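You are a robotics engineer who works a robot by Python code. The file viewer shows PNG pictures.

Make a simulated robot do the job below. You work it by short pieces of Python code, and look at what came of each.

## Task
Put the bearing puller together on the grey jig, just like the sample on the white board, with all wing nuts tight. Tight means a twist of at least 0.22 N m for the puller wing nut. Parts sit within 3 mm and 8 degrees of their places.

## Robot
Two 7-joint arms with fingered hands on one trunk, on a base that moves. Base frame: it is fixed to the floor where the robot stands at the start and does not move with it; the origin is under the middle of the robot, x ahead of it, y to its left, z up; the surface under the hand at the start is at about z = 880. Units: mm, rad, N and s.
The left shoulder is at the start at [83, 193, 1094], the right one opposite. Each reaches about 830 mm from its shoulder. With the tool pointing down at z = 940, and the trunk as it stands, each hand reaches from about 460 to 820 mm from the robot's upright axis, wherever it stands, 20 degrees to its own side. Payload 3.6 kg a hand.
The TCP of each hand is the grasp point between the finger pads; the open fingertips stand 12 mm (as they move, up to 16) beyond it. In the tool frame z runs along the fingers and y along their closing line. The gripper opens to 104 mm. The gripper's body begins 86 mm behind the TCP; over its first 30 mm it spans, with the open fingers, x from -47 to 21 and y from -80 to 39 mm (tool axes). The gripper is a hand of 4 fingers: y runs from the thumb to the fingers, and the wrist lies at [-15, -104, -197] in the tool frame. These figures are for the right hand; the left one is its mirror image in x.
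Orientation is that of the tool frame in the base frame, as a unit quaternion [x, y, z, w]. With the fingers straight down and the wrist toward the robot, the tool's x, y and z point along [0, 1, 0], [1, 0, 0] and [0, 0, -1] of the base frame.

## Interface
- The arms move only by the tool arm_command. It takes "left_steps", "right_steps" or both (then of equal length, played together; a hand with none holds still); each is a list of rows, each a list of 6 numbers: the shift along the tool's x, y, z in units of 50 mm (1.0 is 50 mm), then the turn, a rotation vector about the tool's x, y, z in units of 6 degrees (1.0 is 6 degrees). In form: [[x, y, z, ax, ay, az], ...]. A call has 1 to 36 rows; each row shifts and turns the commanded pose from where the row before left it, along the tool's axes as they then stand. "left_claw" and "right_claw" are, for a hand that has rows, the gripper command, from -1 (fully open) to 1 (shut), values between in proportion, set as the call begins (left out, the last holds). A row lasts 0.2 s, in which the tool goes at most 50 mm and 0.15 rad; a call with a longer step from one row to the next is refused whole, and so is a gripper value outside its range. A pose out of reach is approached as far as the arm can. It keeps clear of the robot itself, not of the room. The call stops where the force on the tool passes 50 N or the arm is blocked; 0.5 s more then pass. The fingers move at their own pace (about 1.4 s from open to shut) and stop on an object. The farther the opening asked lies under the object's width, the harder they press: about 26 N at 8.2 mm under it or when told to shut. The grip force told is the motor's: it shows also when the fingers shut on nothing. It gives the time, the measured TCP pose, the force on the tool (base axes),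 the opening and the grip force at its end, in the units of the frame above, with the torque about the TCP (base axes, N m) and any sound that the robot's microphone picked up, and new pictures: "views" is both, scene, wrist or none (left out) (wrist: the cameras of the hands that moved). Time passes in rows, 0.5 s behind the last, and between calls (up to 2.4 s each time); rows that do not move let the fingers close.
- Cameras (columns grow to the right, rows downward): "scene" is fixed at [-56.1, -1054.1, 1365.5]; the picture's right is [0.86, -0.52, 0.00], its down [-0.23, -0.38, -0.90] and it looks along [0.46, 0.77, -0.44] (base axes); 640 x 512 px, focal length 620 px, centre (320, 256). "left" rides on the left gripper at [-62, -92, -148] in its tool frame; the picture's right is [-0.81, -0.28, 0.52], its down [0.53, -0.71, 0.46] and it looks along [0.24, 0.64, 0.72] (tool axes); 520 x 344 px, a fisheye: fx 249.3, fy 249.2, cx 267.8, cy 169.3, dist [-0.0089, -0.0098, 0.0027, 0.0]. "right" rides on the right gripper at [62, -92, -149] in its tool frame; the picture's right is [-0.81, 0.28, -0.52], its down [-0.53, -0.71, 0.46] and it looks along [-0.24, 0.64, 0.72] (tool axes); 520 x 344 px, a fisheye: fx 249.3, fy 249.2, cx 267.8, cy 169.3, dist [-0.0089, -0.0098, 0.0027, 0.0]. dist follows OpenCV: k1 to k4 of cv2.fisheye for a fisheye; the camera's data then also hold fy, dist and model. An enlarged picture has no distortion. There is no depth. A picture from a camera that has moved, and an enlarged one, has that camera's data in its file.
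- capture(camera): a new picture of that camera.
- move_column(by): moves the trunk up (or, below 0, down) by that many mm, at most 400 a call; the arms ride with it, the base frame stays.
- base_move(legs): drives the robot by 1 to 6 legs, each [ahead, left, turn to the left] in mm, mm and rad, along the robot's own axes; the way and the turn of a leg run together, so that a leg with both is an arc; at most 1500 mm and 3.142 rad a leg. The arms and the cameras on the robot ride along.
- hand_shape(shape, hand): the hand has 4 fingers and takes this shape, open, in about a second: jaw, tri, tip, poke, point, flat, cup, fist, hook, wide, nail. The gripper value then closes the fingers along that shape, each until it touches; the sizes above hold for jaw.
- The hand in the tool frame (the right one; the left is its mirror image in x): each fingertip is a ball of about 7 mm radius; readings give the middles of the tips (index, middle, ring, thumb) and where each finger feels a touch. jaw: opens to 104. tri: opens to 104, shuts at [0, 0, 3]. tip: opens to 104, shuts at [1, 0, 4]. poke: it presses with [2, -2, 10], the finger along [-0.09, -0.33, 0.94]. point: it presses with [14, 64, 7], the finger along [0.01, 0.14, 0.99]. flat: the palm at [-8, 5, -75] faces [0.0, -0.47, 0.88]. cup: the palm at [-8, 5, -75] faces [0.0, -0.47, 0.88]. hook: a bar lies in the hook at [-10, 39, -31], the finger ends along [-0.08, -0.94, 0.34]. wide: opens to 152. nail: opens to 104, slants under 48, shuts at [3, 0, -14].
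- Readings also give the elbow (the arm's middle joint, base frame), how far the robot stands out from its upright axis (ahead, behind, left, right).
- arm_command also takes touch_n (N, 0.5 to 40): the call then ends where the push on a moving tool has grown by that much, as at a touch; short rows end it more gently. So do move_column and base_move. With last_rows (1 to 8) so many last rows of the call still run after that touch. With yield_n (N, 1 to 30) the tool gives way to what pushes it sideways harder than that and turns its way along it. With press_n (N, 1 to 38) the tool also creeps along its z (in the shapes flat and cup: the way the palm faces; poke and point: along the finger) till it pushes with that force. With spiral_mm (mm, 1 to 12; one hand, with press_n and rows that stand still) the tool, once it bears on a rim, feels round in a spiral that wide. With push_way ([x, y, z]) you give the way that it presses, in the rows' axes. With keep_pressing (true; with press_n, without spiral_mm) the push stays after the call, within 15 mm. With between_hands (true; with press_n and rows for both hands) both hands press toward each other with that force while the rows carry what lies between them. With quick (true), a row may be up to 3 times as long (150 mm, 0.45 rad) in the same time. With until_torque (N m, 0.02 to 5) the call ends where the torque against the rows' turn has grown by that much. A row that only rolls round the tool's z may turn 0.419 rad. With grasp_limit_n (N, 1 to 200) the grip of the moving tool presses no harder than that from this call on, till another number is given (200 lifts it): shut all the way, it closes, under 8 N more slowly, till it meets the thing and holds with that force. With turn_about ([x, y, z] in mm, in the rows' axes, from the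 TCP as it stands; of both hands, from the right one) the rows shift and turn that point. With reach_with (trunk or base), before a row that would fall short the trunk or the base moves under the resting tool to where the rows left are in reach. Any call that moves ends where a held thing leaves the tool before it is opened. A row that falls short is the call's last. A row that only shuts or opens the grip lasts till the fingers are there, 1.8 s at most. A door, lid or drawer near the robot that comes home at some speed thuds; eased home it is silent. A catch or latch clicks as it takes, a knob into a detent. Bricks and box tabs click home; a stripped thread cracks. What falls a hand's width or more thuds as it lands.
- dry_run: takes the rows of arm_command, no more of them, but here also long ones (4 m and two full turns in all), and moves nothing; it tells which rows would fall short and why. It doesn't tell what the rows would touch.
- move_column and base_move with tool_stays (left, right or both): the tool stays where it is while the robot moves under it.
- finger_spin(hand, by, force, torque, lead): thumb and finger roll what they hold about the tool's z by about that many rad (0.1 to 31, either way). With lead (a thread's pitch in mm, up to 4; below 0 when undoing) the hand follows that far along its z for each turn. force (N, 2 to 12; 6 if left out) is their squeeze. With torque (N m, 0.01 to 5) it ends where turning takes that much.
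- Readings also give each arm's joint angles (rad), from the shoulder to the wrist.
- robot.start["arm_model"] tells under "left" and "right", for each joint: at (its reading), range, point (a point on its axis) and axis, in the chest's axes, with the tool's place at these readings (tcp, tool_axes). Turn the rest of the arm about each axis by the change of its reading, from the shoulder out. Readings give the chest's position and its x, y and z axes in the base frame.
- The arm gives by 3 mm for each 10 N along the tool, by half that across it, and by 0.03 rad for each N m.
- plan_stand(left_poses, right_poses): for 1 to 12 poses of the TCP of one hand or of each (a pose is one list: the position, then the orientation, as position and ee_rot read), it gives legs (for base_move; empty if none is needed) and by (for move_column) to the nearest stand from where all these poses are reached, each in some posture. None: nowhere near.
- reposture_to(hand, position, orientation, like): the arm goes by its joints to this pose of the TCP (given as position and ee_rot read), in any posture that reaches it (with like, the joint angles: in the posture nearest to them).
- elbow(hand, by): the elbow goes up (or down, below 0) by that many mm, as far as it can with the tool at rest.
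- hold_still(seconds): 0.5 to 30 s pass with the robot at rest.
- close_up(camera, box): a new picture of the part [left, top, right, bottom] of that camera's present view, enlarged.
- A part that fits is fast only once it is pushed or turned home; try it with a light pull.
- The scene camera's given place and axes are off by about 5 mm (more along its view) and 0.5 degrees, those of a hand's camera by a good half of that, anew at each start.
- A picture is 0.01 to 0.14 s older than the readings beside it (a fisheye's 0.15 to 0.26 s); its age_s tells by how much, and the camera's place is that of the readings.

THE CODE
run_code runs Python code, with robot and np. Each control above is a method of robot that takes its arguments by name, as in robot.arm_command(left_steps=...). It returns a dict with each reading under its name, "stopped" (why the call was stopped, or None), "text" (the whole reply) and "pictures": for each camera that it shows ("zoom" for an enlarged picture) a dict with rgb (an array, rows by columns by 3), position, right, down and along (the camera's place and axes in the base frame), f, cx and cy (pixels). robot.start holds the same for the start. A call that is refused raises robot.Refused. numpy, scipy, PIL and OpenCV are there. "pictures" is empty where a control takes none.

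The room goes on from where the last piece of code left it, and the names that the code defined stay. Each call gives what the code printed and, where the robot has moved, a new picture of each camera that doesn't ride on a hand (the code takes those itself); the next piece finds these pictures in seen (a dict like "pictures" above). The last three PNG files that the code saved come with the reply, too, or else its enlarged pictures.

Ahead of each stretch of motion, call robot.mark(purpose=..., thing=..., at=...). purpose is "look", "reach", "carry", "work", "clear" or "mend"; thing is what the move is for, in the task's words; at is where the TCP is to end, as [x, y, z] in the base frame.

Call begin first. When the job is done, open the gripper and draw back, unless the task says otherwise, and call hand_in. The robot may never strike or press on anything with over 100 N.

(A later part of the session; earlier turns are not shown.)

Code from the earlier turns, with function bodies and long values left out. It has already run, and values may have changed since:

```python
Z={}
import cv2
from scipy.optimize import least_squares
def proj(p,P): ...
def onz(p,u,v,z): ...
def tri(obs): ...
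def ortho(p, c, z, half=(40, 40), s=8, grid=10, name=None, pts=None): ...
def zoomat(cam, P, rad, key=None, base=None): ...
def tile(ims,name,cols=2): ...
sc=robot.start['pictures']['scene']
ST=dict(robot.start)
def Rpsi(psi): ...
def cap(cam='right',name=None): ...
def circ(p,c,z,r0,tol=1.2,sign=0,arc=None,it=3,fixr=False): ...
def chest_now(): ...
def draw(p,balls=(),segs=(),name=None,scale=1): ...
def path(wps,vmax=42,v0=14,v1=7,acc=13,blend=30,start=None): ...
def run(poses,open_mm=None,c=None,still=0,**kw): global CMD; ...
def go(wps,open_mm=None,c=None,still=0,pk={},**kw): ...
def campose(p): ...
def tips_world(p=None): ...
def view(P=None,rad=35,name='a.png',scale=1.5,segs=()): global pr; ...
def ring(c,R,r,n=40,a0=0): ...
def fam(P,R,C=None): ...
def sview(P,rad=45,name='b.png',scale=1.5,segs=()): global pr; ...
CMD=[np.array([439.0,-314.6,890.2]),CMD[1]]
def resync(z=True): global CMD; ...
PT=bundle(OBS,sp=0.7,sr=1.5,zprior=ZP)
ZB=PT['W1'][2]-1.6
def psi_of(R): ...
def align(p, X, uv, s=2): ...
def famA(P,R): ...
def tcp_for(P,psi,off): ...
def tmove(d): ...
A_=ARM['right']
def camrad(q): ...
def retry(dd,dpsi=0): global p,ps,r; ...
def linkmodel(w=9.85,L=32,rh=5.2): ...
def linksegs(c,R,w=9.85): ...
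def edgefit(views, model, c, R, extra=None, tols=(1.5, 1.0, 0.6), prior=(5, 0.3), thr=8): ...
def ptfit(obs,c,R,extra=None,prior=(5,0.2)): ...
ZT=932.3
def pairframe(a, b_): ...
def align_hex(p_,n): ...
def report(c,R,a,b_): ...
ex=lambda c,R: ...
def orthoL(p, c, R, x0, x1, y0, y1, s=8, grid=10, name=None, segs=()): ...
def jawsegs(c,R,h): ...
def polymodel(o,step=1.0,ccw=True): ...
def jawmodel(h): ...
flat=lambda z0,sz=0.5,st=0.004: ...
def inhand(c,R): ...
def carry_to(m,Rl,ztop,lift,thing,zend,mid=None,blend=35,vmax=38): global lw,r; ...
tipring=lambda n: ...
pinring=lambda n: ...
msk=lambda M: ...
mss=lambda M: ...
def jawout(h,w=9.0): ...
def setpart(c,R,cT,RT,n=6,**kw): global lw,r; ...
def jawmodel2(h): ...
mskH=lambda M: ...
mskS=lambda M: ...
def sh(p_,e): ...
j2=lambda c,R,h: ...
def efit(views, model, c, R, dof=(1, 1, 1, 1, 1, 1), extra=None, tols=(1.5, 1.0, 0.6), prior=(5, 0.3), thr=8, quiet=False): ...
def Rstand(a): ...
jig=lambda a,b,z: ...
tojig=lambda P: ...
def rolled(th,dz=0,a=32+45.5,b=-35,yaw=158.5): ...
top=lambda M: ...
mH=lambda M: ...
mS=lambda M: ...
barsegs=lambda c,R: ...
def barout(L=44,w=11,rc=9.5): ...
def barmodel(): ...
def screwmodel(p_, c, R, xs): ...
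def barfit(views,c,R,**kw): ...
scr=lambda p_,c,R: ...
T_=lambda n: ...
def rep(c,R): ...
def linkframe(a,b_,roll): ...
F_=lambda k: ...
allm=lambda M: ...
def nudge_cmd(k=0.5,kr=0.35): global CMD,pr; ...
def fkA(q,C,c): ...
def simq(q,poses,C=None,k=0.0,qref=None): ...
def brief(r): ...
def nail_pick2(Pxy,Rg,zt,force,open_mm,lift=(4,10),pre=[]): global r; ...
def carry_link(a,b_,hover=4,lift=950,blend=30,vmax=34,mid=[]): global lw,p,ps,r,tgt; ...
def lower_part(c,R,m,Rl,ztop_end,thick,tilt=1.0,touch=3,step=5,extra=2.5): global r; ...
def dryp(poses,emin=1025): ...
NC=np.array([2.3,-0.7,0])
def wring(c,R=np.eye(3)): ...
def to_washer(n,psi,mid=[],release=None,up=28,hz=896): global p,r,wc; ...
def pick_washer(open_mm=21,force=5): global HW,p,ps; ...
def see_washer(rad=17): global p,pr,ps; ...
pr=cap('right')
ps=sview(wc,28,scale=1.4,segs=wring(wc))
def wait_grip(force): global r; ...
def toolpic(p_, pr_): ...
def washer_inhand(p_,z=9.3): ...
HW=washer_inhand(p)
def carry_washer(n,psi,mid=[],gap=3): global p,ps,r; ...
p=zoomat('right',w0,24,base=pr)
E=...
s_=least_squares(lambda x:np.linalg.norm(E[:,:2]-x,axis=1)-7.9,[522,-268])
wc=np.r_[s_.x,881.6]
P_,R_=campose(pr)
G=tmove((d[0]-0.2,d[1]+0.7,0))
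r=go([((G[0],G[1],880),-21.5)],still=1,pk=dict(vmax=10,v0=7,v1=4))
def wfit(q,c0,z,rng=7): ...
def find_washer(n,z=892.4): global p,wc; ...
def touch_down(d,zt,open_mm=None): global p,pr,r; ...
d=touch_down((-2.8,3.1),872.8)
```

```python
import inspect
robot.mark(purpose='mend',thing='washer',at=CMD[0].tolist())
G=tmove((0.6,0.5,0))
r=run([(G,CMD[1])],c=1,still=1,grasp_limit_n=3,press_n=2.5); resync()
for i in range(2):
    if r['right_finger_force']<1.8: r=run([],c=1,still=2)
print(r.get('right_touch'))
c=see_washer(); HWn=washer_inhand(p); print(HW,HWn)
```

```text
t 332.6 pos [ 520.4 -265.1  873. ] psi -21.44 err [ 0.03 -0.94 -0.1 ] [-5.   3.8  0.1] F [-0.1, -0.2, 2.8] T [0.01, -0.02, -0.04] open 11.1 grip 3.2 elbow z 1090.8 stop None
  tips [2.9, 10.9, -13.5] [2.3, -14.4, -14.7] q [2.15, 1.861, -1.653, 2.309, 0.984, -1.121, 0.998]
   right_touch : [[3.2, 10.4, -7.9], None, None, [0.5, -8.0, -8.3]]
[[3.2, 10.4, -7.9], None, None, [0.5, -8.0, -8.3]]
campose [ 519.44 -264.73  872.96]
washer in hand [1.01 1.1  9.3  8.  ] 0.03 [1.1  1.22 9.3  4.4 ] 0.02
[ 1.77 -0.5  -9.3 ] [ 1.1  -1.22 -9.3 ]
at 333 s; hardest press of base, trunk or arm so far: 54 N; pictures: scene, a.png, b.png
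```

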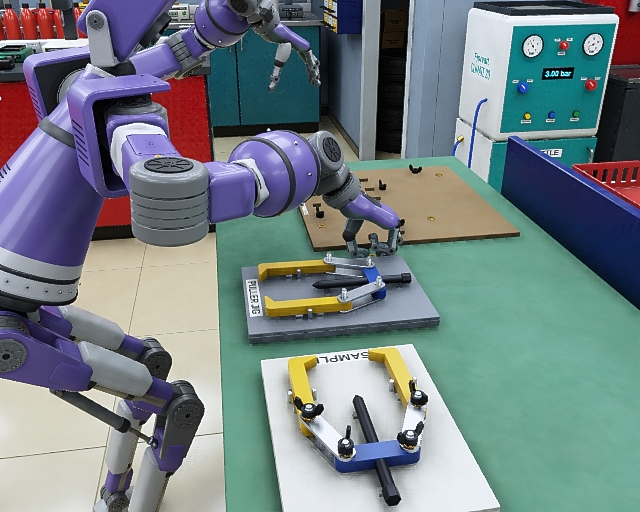

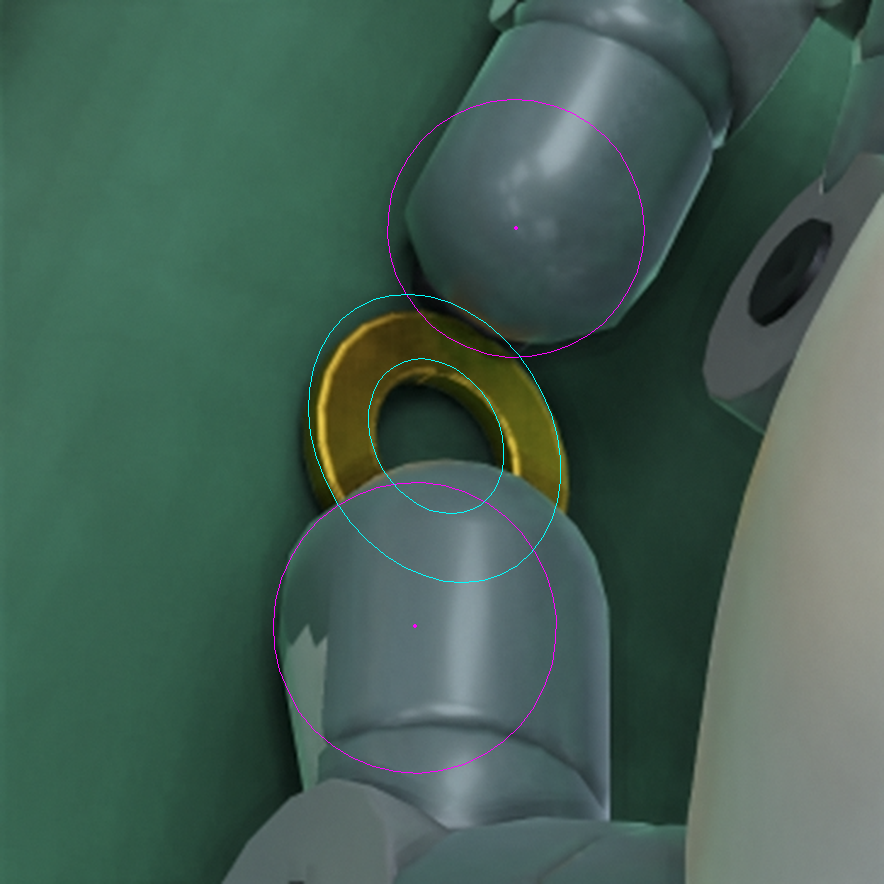

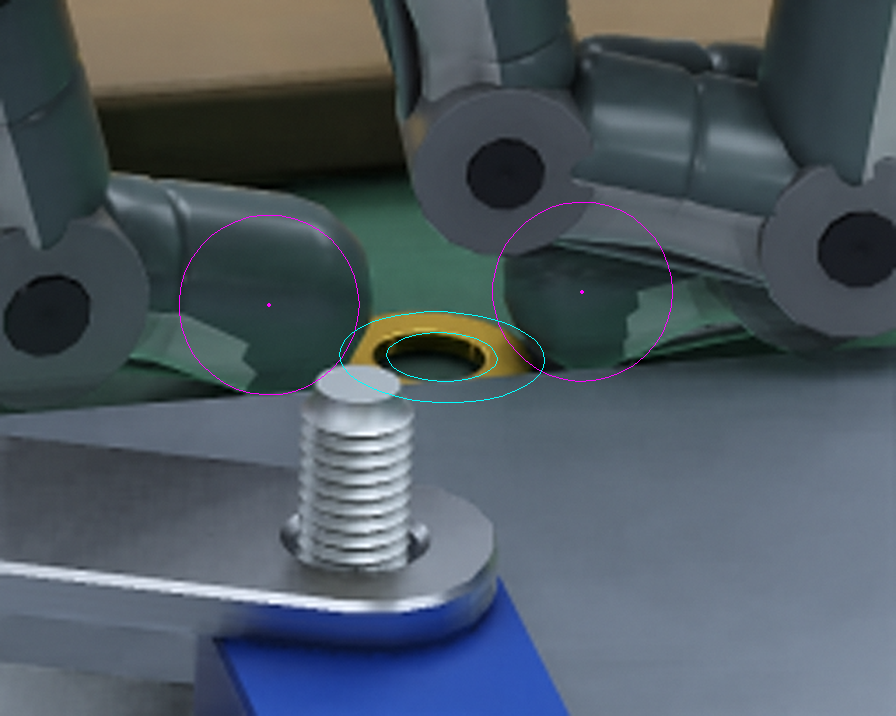

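```python
HW=HWn
def carry_washer(n,psi,mid=[],gap=3,vmax=14,zc=938,acc=3):
    global r,p,ps
    Rg=Rpsi(psi); Pt=tcp_for(T_(n)+[0,0,1.6+gap],Rg,HW); p0=CMD[0].copy()
    pre=[(p0+[0,0,z],CMD[1]) for z in (2,6,12)]
    v=(Pt-p0)[:2]; v/=np.linalg.norm(v)
    pp=pre+path([(np.array([p0[0]+6*v[0],p0[1]+6*v[1],zc]),CMD[1])]+mid+[(np.array([Pt[0],Pt[1],zc]),Rg),(Pt,Rg)],vmax=vmax,v0=8,v1=3,acc=acc,blend=25,start=pre[-1])
    if not dryp(pp+[(Pt-[0,0,16],Rg)]): return False
    robot.mark(purpose='carry',thing='washer',at=(Pt-[0,0,15]).tolist())
    while len(pp)>34:
        r=run(pp[:34]); pp=pp[34:]
        if r['stopped']: return False
    r=run(pp,still=2)
    if r['stopped']: return False
    c=CMD[0]+Rg@HW; sg=wring(c)+[tipring(n),ring(PT[n]*[1,1,0]+[0,0,919.6],np.eye(3),5.2)]
    ps=sview(T_(n)-[0,0,2],24,scale=1.6,segs=sg); p=view(P=T_(n)-[0,0,2],rad=19,scale=1.9,segs=sg); return True
ok=carry_washer('H2',-21.5); print(ok)
```

```text
dry: 19 every row is in reach | elbow low 1076 clear 101 end [  63. -321. 1077.] camrad 82 margin 0.20
t 336.8 pos [ 452.2 -347.3  925.1] psi -21.44 err [-0.93 -0.86 -2.5 ] [-4.5  6.6  1. ] F [0.5, 0.9, -0.4] T [0.03, 0.0, -0.03] open 10.7 grip 3.2 elbow z 1081.4 stop None
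  tips [2.9, 10.9, -13.5] [2.3, -14.4, -14.7] q [2.236, 2.15, -1.506, 2.211, 1.307, -1.143, 0.515]
   right_mean force : [0.21, -0.16, -0.03]
   right_touch : [[0.4, 5.7, -7.8], None, None, [0.5, -9.5, -6.9]]
campose [ 450.79 -346.99  926.35]
True
at 337 s; hardest press of base, trunk or arm so far: 54 N; pictures: scene, b.png, a.png
```

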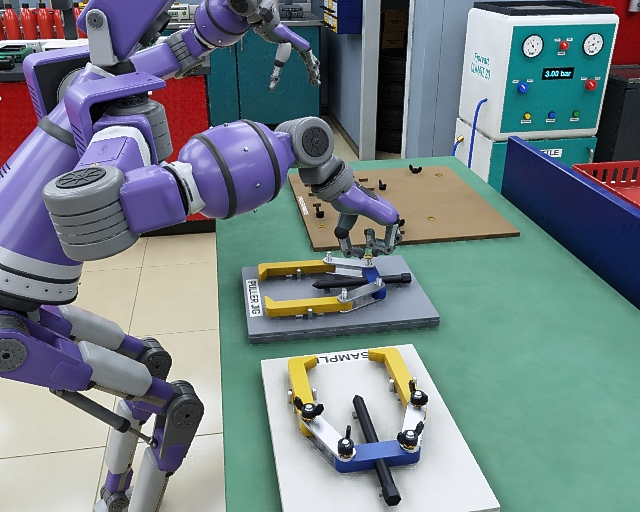

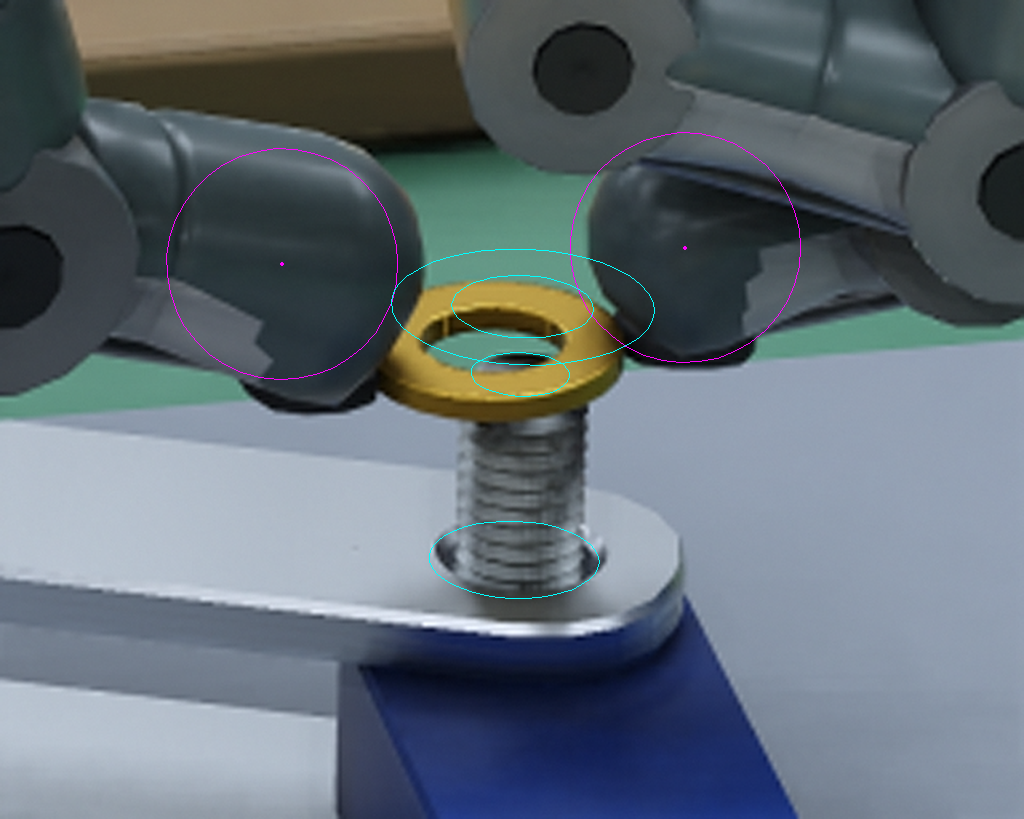

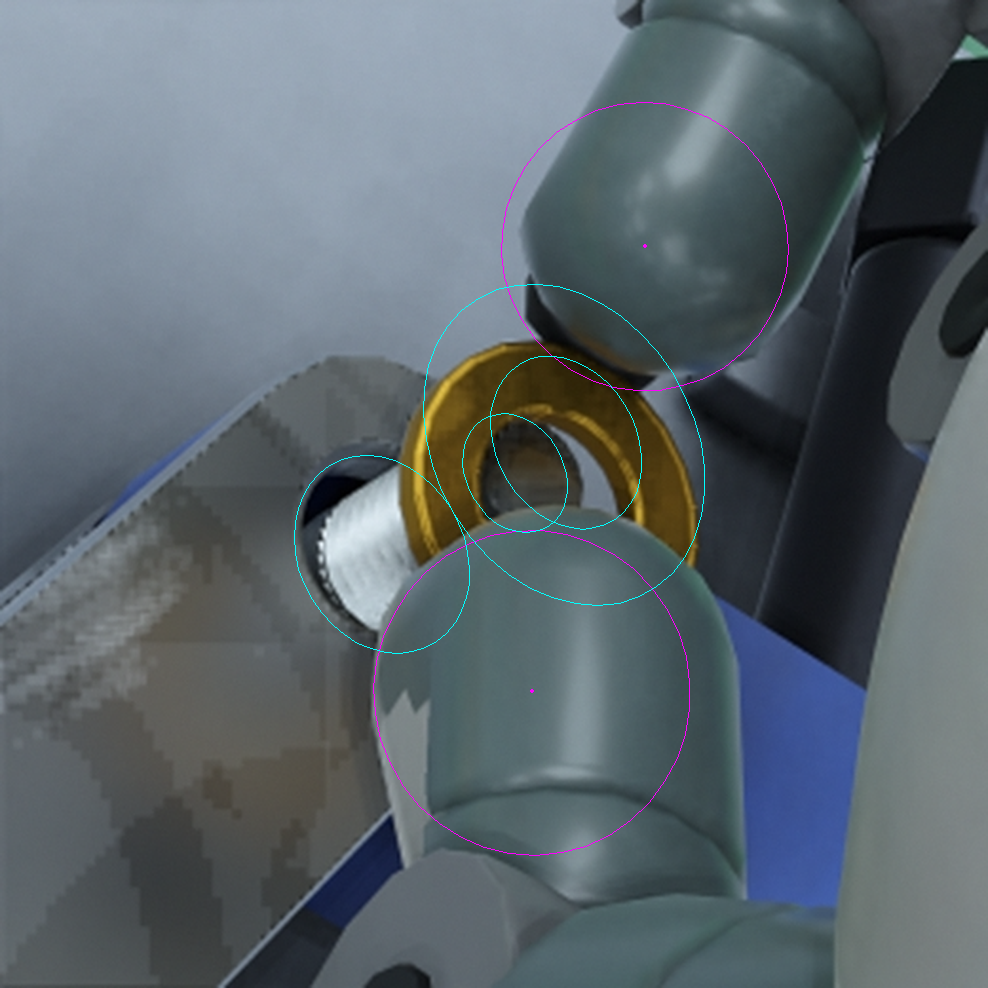

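```python
def gold(q):
    g=q['rgb'].astype(np.float32); s=(g[...,0]+g[...,1]-2*g[...,2])/(g.sum(2)+20); o=dict(q); o['rgb']=np.repeat((np.clip(s,0,0.9)*280)[...,None],3,2).astype(np.uint8); return o
def washer_rel(n,tip_uv=None,show=True):
    global p,ps
    P_,R_=campose(pr); hw=washer_inhand(p); cw=P_+R_@hw
    if tip_uv is None:
        ct,e=circ(p,T_(n),ZT,3.0,tol=1.3,arc=(-60,60),fixr=True); print('tip fit',ct-np.append(T_(n),3),e); tip_uv=(proj(p,ct[:3])+.5)*1.9-.5
    pa,e=align(p,T_(n),tip_uv,1.9); uvw=proj(p,cw)
    c0,cc,e0,s0=wfit(ps,cw,cw[2],rng=5); v=ps['position']-cw; a=np.degrees(np.arctan2(v[1],v[0]))
    c1,e1=circ(gold(ps),cc,cw[2],7.95,tol=1.5,arc=(a+120,a+240),fixr=True)
    print('scene',c0,cc,c1,round(e0,2),round(e1,2)); uvs=proj(ps,c0)
    X,res=tri([(pa,*uvw),(ps,*uvs)]); print('washer',X,'rel tip',X-T_(n),res,'align',e)
    if show:
        draw(ps,(),wring(X)+[tipring(n)],name='b.png',scale=1.6); draw(pa,(),wring(X)+[tipring(n)],name='a.png',scale=1.9)
    return X
X=washer_rel('H2')
```

```text
washer in hand [0.92 1.14 9.3  8.  ] 0.07 [1.43 1.47 9.3  4.4 ] 0.05
tip fit [-0.16 -1.02  0.    0.  ] 0.057502299757780984
scene [ 447.86 -349.44  935.65] [ 447.61 -348.09] [ 448.36 -349.34  935.65    7.95] 0.21 0.26
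washer [ 450.93 -345.48  933.32] rel tip [-1.47 -0.51  1.02] [0.24052544329123335, 0.2405254432915044] align [ 0.33  0.78 -0.37]
at 337 s; hardest press of base, trunk or arm so far: 54 N; pictures: b.png, a.png
```

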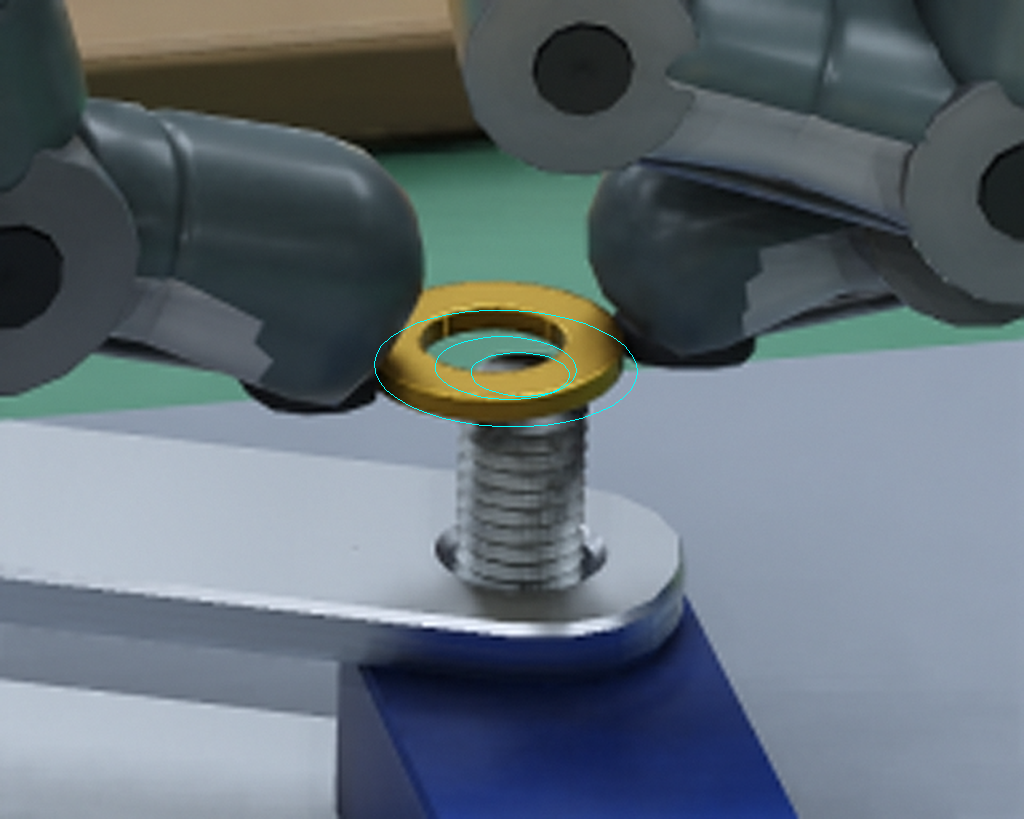

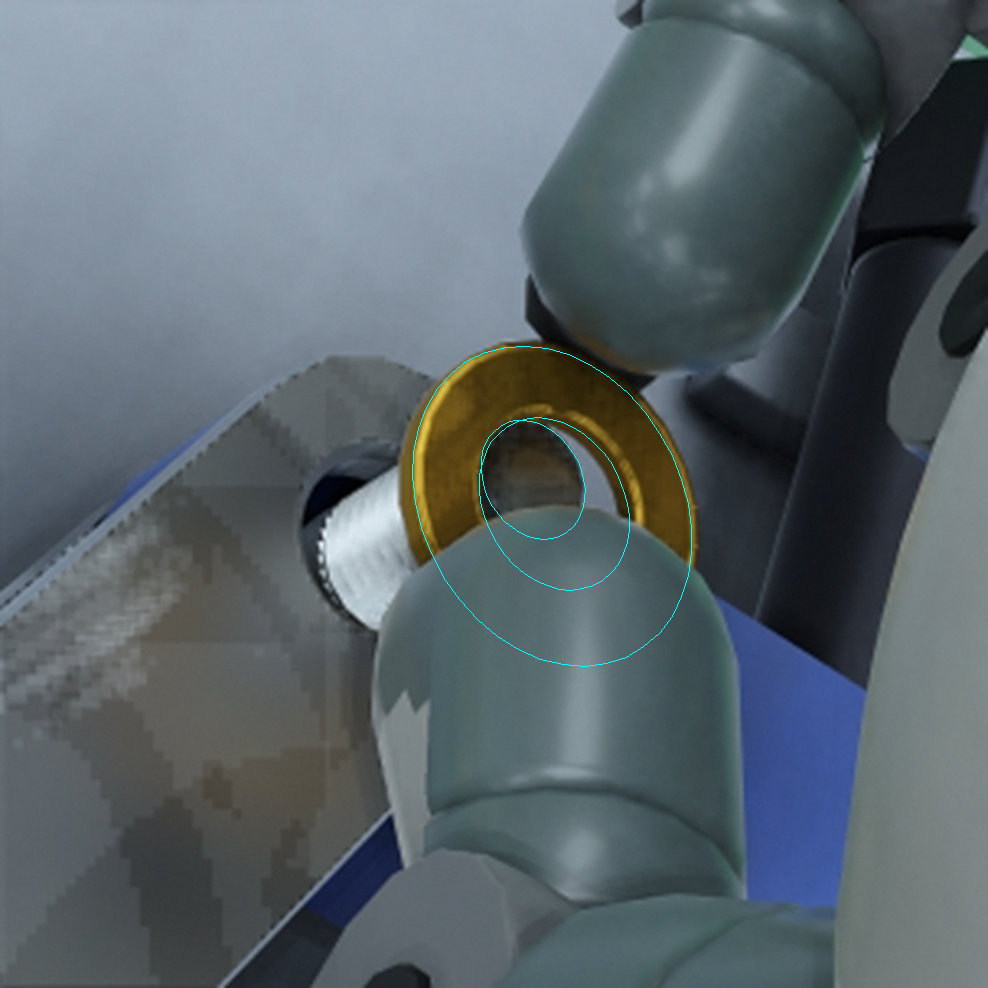

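```python
def wrel(n,suv,huv=None,tip_uv=None):
    P_,R_=campose(pr); hw=washer_inhand(p); cw=P_+R_@hw
    if tip_uv is None:
        ct,e=circ(p,T_(n),ZT,3.0,tol=1.3,arc=(-60,60),fixr=True); tip_uv=(proj(p,ct[:3])+.5)*1.9-.5
    pa,e=align(p,T_(n),tip_uv,1.9); uvw=proj(p,cw) if huv is None else (np.array(huv)+.5)/1.9-.5
    X,res=tri([(pa,*uvw),(ps,*((np.array(suv)+.5)/1.6-.5))]); print('washer',X,'rel tip',X-T_(n),res,'align',e)
    draw(ps,(),wring(X)+[tipring(n)],name='b.png',scale=1.6); draw(pa,(),wring(X)+[tipring(n)],name='a.png',scale=1.9); return X
X=wrel('H2',(495,339))
```

```text
washer in hand [0.92 1.14 9.3  8.  ] 0.07 [1.43 1.47 9.3  4.4 ] 0.05
washer [ 450.57 -344.6   934.95] rel tip [-1.82  0.37  2.65] [0.10838699368975965, 0.1083869936898476] align [ 0.33  0.78 -0.37]
at 337 s; hardest press of base, trunk or arm so far: 54 N; pictures: b.png, a.png
```

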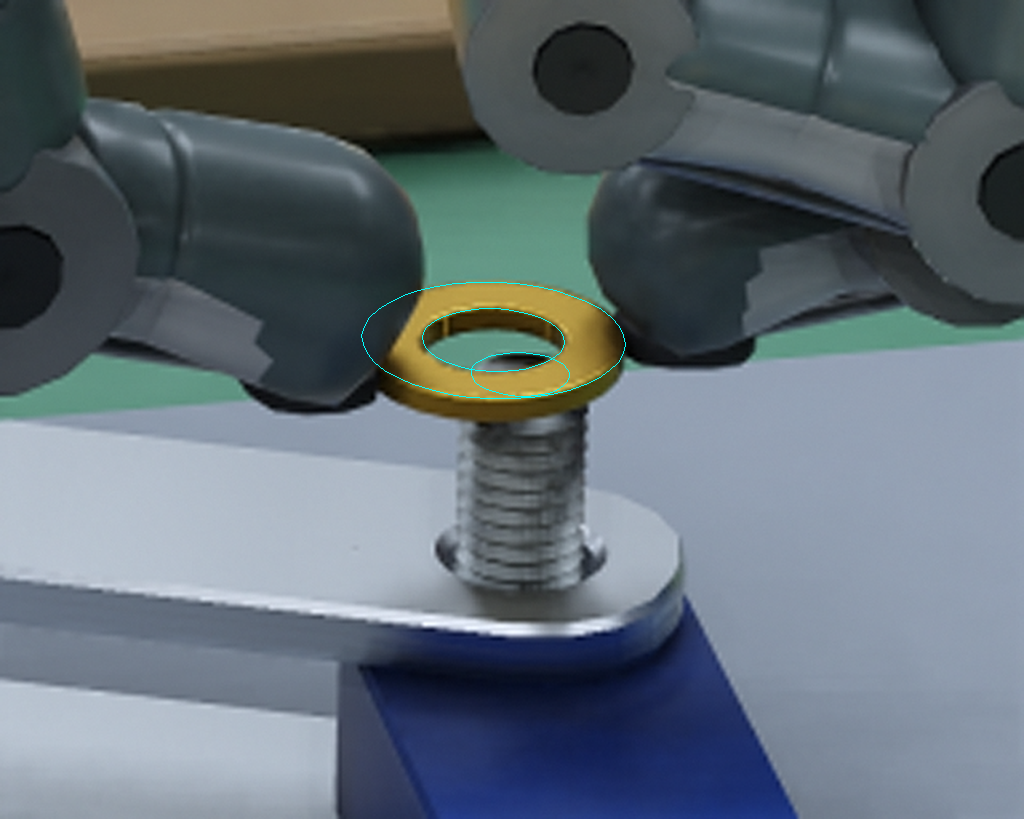

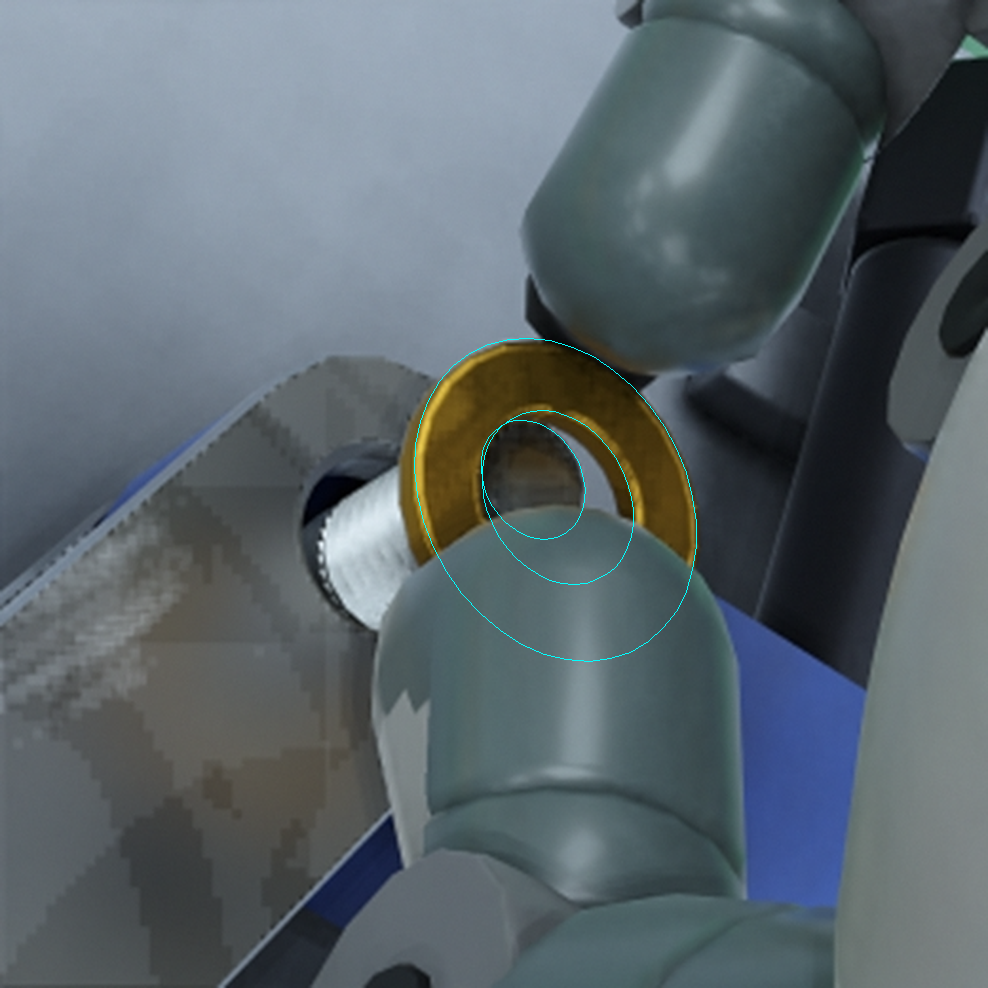

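```python
I3=np.eye(3)
robot.mark(purpose='carry',thing='washer',at=(CMD[0]+T_('H2')-X-[0,0,11]).tolist())
lower_part(X,I3,T_('H2'),I3,921.2,1.6,touch=2,step=3.5,extra=1.8)
print(r.get('right_touch'))
c=PT['H2']*[1,1,0]+[0,0,921.2]
ps=sview(c+[0,0,4],24,scale=1.4,segs=wring(c)); p=view(P=c+[0,0,3],rad=19,scale=1.5,segs=wring(c))
```

```text
dry: 9 every row is in reach | elbow low 1082 clear 107 end [  64. -322. 1082.] camrad 81 margin 0.30
t 339.4 pos [ 453.1 -348.1  913.4] psi -21.44 err [-1.85 -1.29  1.35] [-4.5  6.6  1. ] F [0.4, -0.4, 1.7] T [-0.02, -0.03, 0.0] open 9.4 grip 2.9 elbow z 1078.9 stop stopped in row 9 (right hand): the force on the tool changed by as much as was asked; the commanded pose now lies on the row's line, as far along as the tool got
  tips [3.8, 12.0, -12.7] [3.0, -13.3, -14.4] q [2.231, 2.152, -1.538, 2.21, 1.285, -1.11, 0.524]
   right_touch : [[2.0, 5.6, -7.8], None, None, [-0.2, -9.5, -7.0]]
left to go -0.45109124114014776
[[2.0, 5.6, -7.8], None, None, [-0.2, -9.5, -7.0]]
campose [ 452.77 -347.78  912.02]
at 339 s; hardest press of base, trunk or arm so far: 54 N; pictures: scene, b.png, a.png
```

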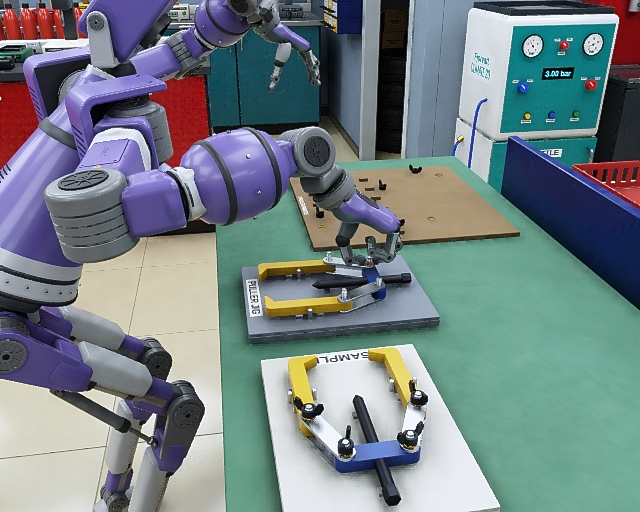

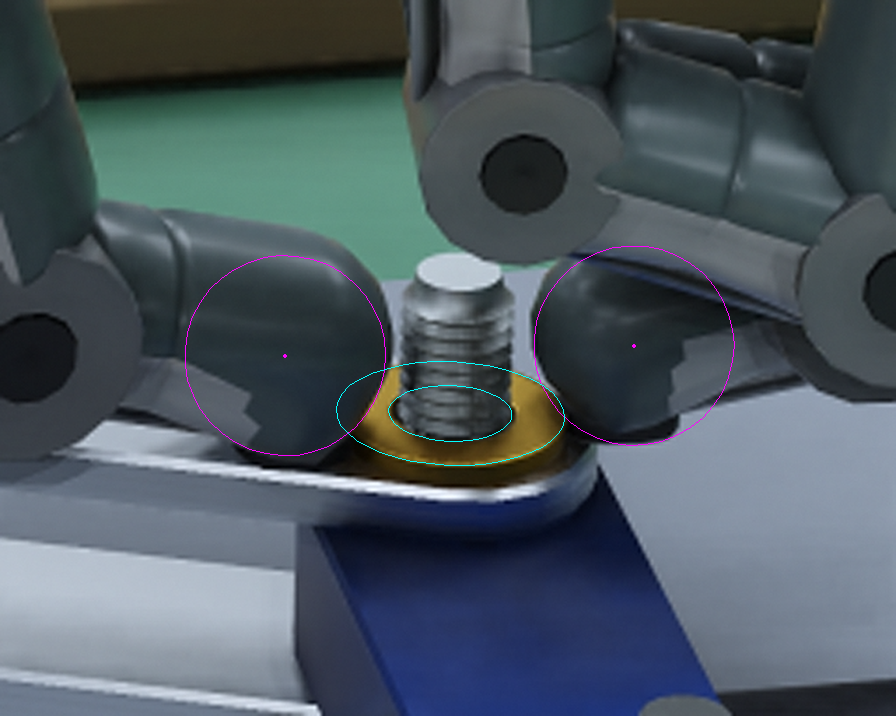

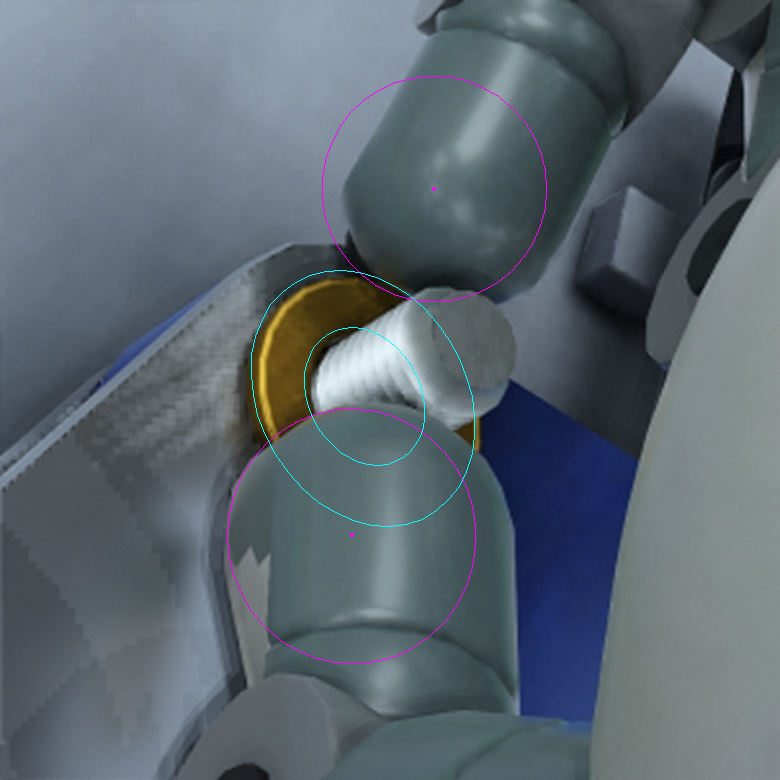

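```python
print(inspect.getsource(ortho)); print(list(Z.keys())); print({k:np.round(v,1).tolist() for k,v in PT.items()}); print(NC)
pb=zoomat('scene',(690,-90,892),230,base=sc); draw(pb,(),[ring(PT[k],I3,10) for k in ('W1','W2','W4','N1','N2','N3','N4')],name='a.png',scale=1.6)
tile([F_(k) for k in ('v8N1','v9N2','vAN3','vAN4')],'b.png') if False else None
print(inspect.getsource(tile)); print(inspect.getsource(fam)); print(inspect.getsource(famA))
```

```text
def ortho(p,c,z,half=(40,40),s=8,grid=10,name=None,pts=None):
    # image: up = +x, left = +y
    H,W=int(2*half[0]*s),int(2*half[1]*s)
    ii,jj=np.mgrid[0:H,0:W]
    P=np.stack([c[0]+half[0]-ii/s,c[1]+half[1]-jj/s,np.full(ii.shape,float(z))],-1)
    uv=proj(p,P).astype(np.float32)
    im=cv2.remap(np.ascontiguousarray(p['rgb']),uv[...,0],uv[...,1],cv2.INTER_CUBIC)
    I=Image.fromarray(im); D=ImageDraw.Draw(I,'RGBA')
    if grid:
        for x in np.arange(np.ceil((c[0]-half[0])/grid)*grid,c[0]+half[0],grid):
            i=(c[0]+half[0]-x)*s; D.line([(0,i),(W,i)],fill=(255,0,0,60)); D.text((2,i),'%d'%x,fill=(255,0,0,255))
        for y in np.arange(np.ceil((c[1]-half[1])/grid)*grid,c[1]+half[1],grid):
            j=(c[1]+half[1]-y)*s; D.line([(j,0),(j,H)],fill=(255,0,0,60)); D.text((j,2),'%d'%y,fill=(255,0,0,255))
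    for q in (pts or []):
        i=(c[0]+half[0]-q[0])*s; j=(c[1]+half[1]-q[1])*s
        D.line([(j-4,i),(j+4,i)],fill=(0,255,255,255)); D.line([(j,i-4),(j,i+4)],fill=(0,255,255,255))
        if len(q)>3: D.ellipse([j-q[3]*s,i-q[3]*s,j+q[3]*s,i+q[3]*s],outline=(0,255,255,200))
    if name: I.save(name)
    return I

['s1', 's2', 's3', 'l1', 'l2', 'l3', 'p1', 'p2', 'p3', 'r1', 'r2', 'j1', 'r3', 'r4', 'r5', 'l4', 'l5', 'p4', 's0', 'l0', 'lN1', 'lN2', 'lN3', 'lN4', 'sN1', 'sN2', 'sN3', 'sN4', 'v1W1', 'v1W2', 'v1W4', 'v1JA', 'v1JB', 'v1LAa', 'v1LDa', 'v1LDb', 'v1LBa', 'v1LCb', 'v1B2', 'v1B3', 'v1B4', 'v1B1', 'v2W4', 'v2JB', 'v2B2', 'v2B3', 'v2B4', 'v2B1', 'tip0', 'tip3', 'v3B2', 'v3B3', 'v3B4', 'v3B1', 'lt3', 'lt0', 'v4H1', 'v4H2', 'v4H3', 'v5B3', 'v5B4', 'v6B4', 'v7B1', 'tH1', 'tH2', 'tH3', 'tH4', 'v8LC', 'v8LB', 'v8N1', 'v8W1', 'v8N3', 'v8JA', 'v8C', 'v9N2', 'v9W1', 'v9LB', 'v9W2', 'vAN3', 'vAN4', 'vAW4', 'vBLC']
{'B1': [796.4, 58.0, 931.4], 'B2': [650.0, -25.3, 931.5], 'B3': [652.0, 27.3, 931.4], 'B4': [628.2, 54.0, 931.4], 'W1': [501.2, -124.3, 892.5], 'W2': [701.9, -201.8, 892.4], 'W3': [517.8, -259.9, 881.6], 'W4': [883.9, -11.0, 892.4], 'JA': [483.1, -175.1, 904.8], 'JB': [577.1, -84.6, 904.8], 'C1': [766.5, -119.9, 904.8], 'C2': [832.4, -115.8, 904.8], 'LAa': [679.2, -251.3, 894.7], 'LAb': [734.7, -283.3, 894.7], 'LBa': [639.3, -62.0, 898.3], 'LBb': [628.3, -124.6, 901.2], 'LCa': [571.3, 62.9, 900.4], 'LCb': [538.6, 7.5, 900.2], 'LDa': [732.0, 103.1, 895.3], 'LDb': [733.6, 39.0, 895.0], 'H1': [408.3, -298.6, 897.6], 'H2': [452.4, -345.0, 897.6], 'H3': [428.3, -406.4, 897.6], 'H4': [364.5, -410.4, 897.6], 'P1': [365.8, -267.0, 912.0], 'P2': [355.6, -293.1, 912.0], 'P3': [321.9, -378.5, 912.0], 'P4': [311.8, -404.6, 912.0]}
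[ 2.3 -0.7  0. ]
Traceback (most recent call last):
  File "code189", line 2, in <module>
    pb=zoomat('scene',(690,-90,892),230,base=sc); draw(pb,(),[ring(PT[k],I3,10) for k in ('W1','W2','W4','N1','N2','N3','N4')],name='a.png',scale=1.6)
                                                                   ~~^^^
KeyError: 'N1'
at 339 s; hardest press of base, trunk or arm so far: 54 N; pictures: 884_zoom.png
```

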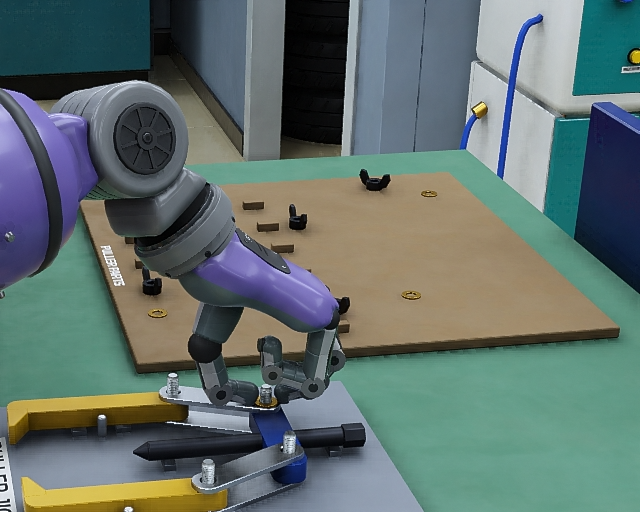

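```python
for k,v in dict(N1=(521.8,-83.4),N2=(628.1,-197.0),N3=(718.0,-20.6),N4=(849.5,30.4)).items(): PT[k]=np.array([v[0],v[1],ZB])
for px in [(620,328),(447,172),(138,363),(82,200)]:
    print(onz(pb,px[0],px[1],ZB) if True else '')
```

```text
[ 800.22 -338.4   890.86]
[947.1   35.18 890.86]
[ 440.79 -194.79  890.86]
[581.87 156.37 890.86]
at 339 s; hardest press of base, trunk or arm so far: 54 N; pictures: none, as the robot has not moved
```

```python
def simtrip(stops,q0=None,start=None):
    q=ST['right_joint angles'] if q0 is None else q0; cur=start or CMD
    for name,P,psi in stops:
        P=np.array(P,float); pp=path([((cur[0][0],cur[0][1],max(940,cur[0][2]+5)),cur[1]),((P[0],P[1],max(940,P[2]+5)),psi),(P,psi)],start=cur)
        o=simq(q,pp); q=o[-1][0]; cur=(P,Rpsi(psi)); C,c=chest_now(); e=np.linalg.norm(fkA(q,C,c)[0]-P)
        print(name,psi,'rows',len(pp),'elbow low %d'%min(x[1][2] for x in o),o[-1][1].round(),'camrad %d'%camrad(q),'margin %.2f'%min(min((x[0]-A_.lo).min(),(A_.hi-x[0]).min()) for x in o),'err %.1f'%e,q.round(2))
    return q
W_=lambda n:PT[n]*[1,1,0]+[0,0,883.6]; H_=lambda n,z=912:PT[n]*[1,1,0]+[0,0,z]
simtrip([('W2',W_('W2'),-22),('H3',H_('H3'),-22),('W4',W_('W4'),-10),('H4',H_('H4'),-22),('W1',W_('W1'),35),('H1',H_('H1'),30)])
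simtrip([('W2',W_('W2'),-22),('H3',H_('H3'),-22),('W4',W_('W4'),10),('H4',H_('H4'),-22),('W1',W_('W1'),30),('H1',H_('H1'),30)])
print(A_.lo,A_.hi)
```

```text
W2 -22 rows 12 elbow low 1079 [ 346. -317. 1084.] camrad 57 margin 0.30 err 0.0 [ 2.09  1.22 -1.53  1.79  0.98 -1.23  1.09]
H3 -22 rows 13 elbow low 1074 [  47. -313. 1074.] camrad 88 margin 0.35 err 0.0 [ 2.25  2.22 -1.55  2.04  1.4  -1.07  0.28]
W4 -10 rows 20 elbow low 1075 [ 507. -107. 1080.] camrad 73 margin 0.36 err 0.0 [ 2.11  0.34 -1.5   0.76  1.09 -1.07  0.73]
H4 -22 rows 21 elbow low 1060 [  -2. -277. 1060.] camrad 90 margin 0.15 err 0.0 [ 2.3   2.41 -1.53  2.09  1.48 -1.1   0.11]
W1 35 rows 13 elbow low 1063 [ 181. -353. 1087.] camrad 89 margin 0.11 err 0.0 [ 2.19  1.76 -1.64  2.4   1.49 -0.91  0.08]
H1 30 rows 10 elbow low 1056 [  46. -310. 1057.] camrad 80 margin 0.11 err 0.0 [ 2.35  2.23 -1.58  2.11  1.92 -1.23 -0.64]
W2 -22 rows 12 elbow low 1079 [ 346. -317. 1084.] camrad 57 margin 0.30 err 0.0 [ 2.09  1.22 -1.53  1.79  0.98 -1.23  1.09]
H3 -22 rows 13 elbow low 1074 [  47. -313. 1074.] camrad 88 margin 0.35 err 0.0 [ 2.25  2.22 -1.55  2.04  1.4  -1.07  0.28]
W4 10 rows 20 elbow low 1075 [ 504. -118. 1078.] camrad 88 margin 0.36 err 0.0 [ 2.1   0.38 -1.46  0.71  1.33 -0.96  0.23]
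H4 -22 rows 21 elbow low 1059 [  -2. -277. 1060.] camrad 90 margin 0.15 err 0.0 [ 2.3   2.41 -1.53  2.09  1.48 -1.1   0.11]
W1 30 rows 13 elbow low 1063 [ 179. -353. 1088.] camrad 87 margin 0.08 err 0.0 [ 2.18  1.77 -1.63  2.43  1.41 -0.92  0.22]
H1 30 rows 10 elbow low 1057 [  46. -310. 1057.] camrad 81 margin 0.08 err 0.0 [ 2.35  2.23 -1.58  2.11  1.92 -1.23 -0.64]
[-1.15 -0.4  -2.57  0.03 -2.86 -2.01 -3.  ] [2.97 2.57 2.57 2.51 2.86 2.01 3.  ]
at 339 s; hardest press of base, trunk or arm so far: 54 N; pictures: none, as the robot has not moved
```

```python
NC=np.array([0.6,-1.0,0])
ok=to_washer('W2',-22,release='washer',up=28); print(ok)
if ok:
    find_washer('W2')
    c=PT['H2']*[1,1,0]+[0,0,921.2]; ps=zoomat('scene',c,24,base=sc); draw(ps,(),[],name='b.png',scale=1.0)
```

```text
dry: 13 every row is in reach | elbow low 1079 clear 59 end [ 347. -317. 1084.] camrad 57 margin 0.30
t 340.9 pos [ 453.2 -348.   913.1] psi -21.35 err [-1.75 -1.19 -0.3 ] [-4.5  6.6  2.6] F [-0.2, -0.3, 1.4] T [0.0, 0.0, 0.01] open 28.2 grip 0.1 elbow z 1078.9 stop None
  tips [2.9, 20.4, -13.9] [2.2, -21.9, -15.1] q [2.231, 2.152, -1.539, 2.21, 1.283, -1.11, 0.524]
   right_mean force : [0.07, -0.15, 0.34]
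t 343.7 pos [ 701.  -204.   894.3] psi -21.86 err [-1.58 -1.23 -1.7 ] [-3.4  5.   2.5] F [0.0, -0.5, 0.3] T [-0.04, -0.02, -0.02] open 28.2 grip 0.0 elbow z 1083.1 stop None
  tips [2.9, 20.4, -13.9] [1.7, -21.9, -16.0] q [2.093, 1.216, -1.496, 1.782, 1.002, -1.257, 1.065]
[ 702.25 -198.72  892.4     7.83] 0.023463252580358418 [ 702.25 -198.73  892.4     4.37] 0.022119132799308883
True
[ 702.16 -198.6   892.4 ] [ 702.13 -198.46] 0.03 133
in tool [ 4.81 -1.29  1.51] cam z 893.9204782931024 cmd z 894.488191317241
at 344 s; hardest press of base, trunk or arm so far: 54 N; pictures: scene, a.png, b.png
```

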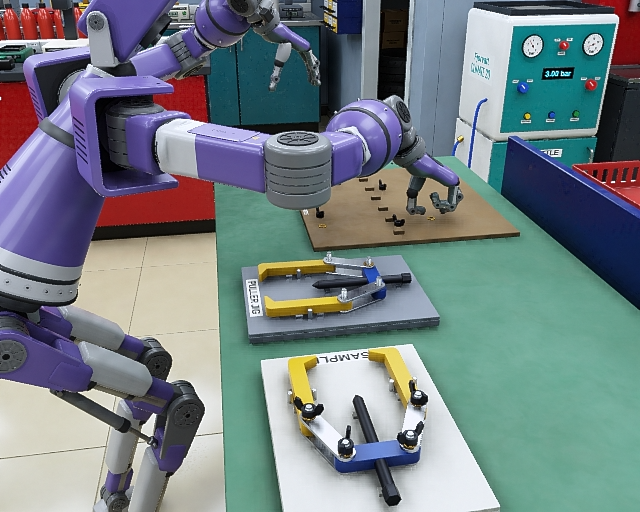

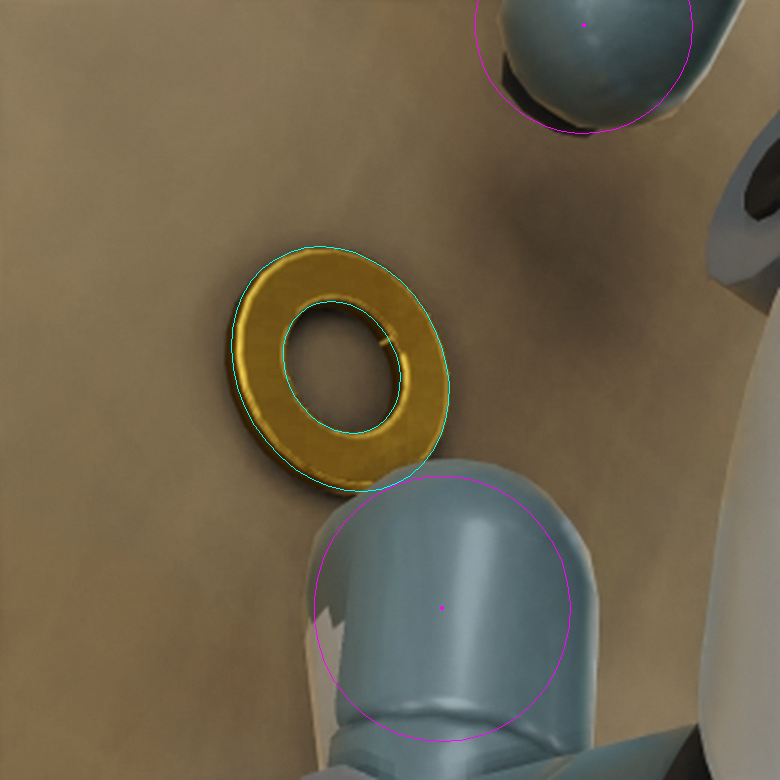

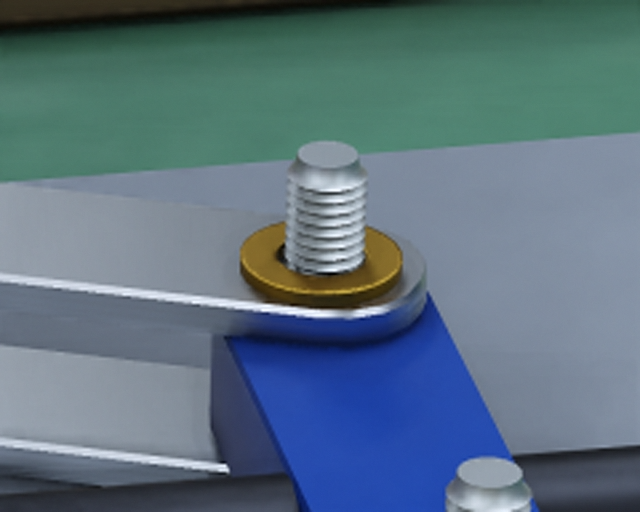

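```python
d=touch_down((4.2,-0.4),883.6,open_mm=23); print(d)
```

```text
dry: 7 every row is in reach | elbow low 1080 clear 55 end [ 348. -317. 1081.] camrad 57 margin 0.72
t 345.6 pos [ 703.2 -199.   882.7] psi -21.86 err [0.46 0.52 3.1 ] [-2.2  3.3  1.8] F [-0.2, 0.7, 1.7] T [0.0, -0.02, 0.05] open 23.8 grip 0.2 elbow z 1079.9 stop stopped in row 7 (right hand): the force on the tool changed by as much as was asked; the commanded pose now lies on the row's line, as far along as the tool got
  tips [1.9, 18.9, -13.2] [1.7, -20.6, -14.4] q [2.066, 1.208, -1.499, 1.785, 0.977, -1.241, 1.089]
   right_touch : [[6.4, 13.6, -6.7], None, None, None]
at touch, in tool -2.02 0.21 [-1.88 -0.12] 0.02 118
[-2.02  0.21]
at 346 s; hardest press of base, trunk or arm so far: 54 N; pictures: scene, a.png
```

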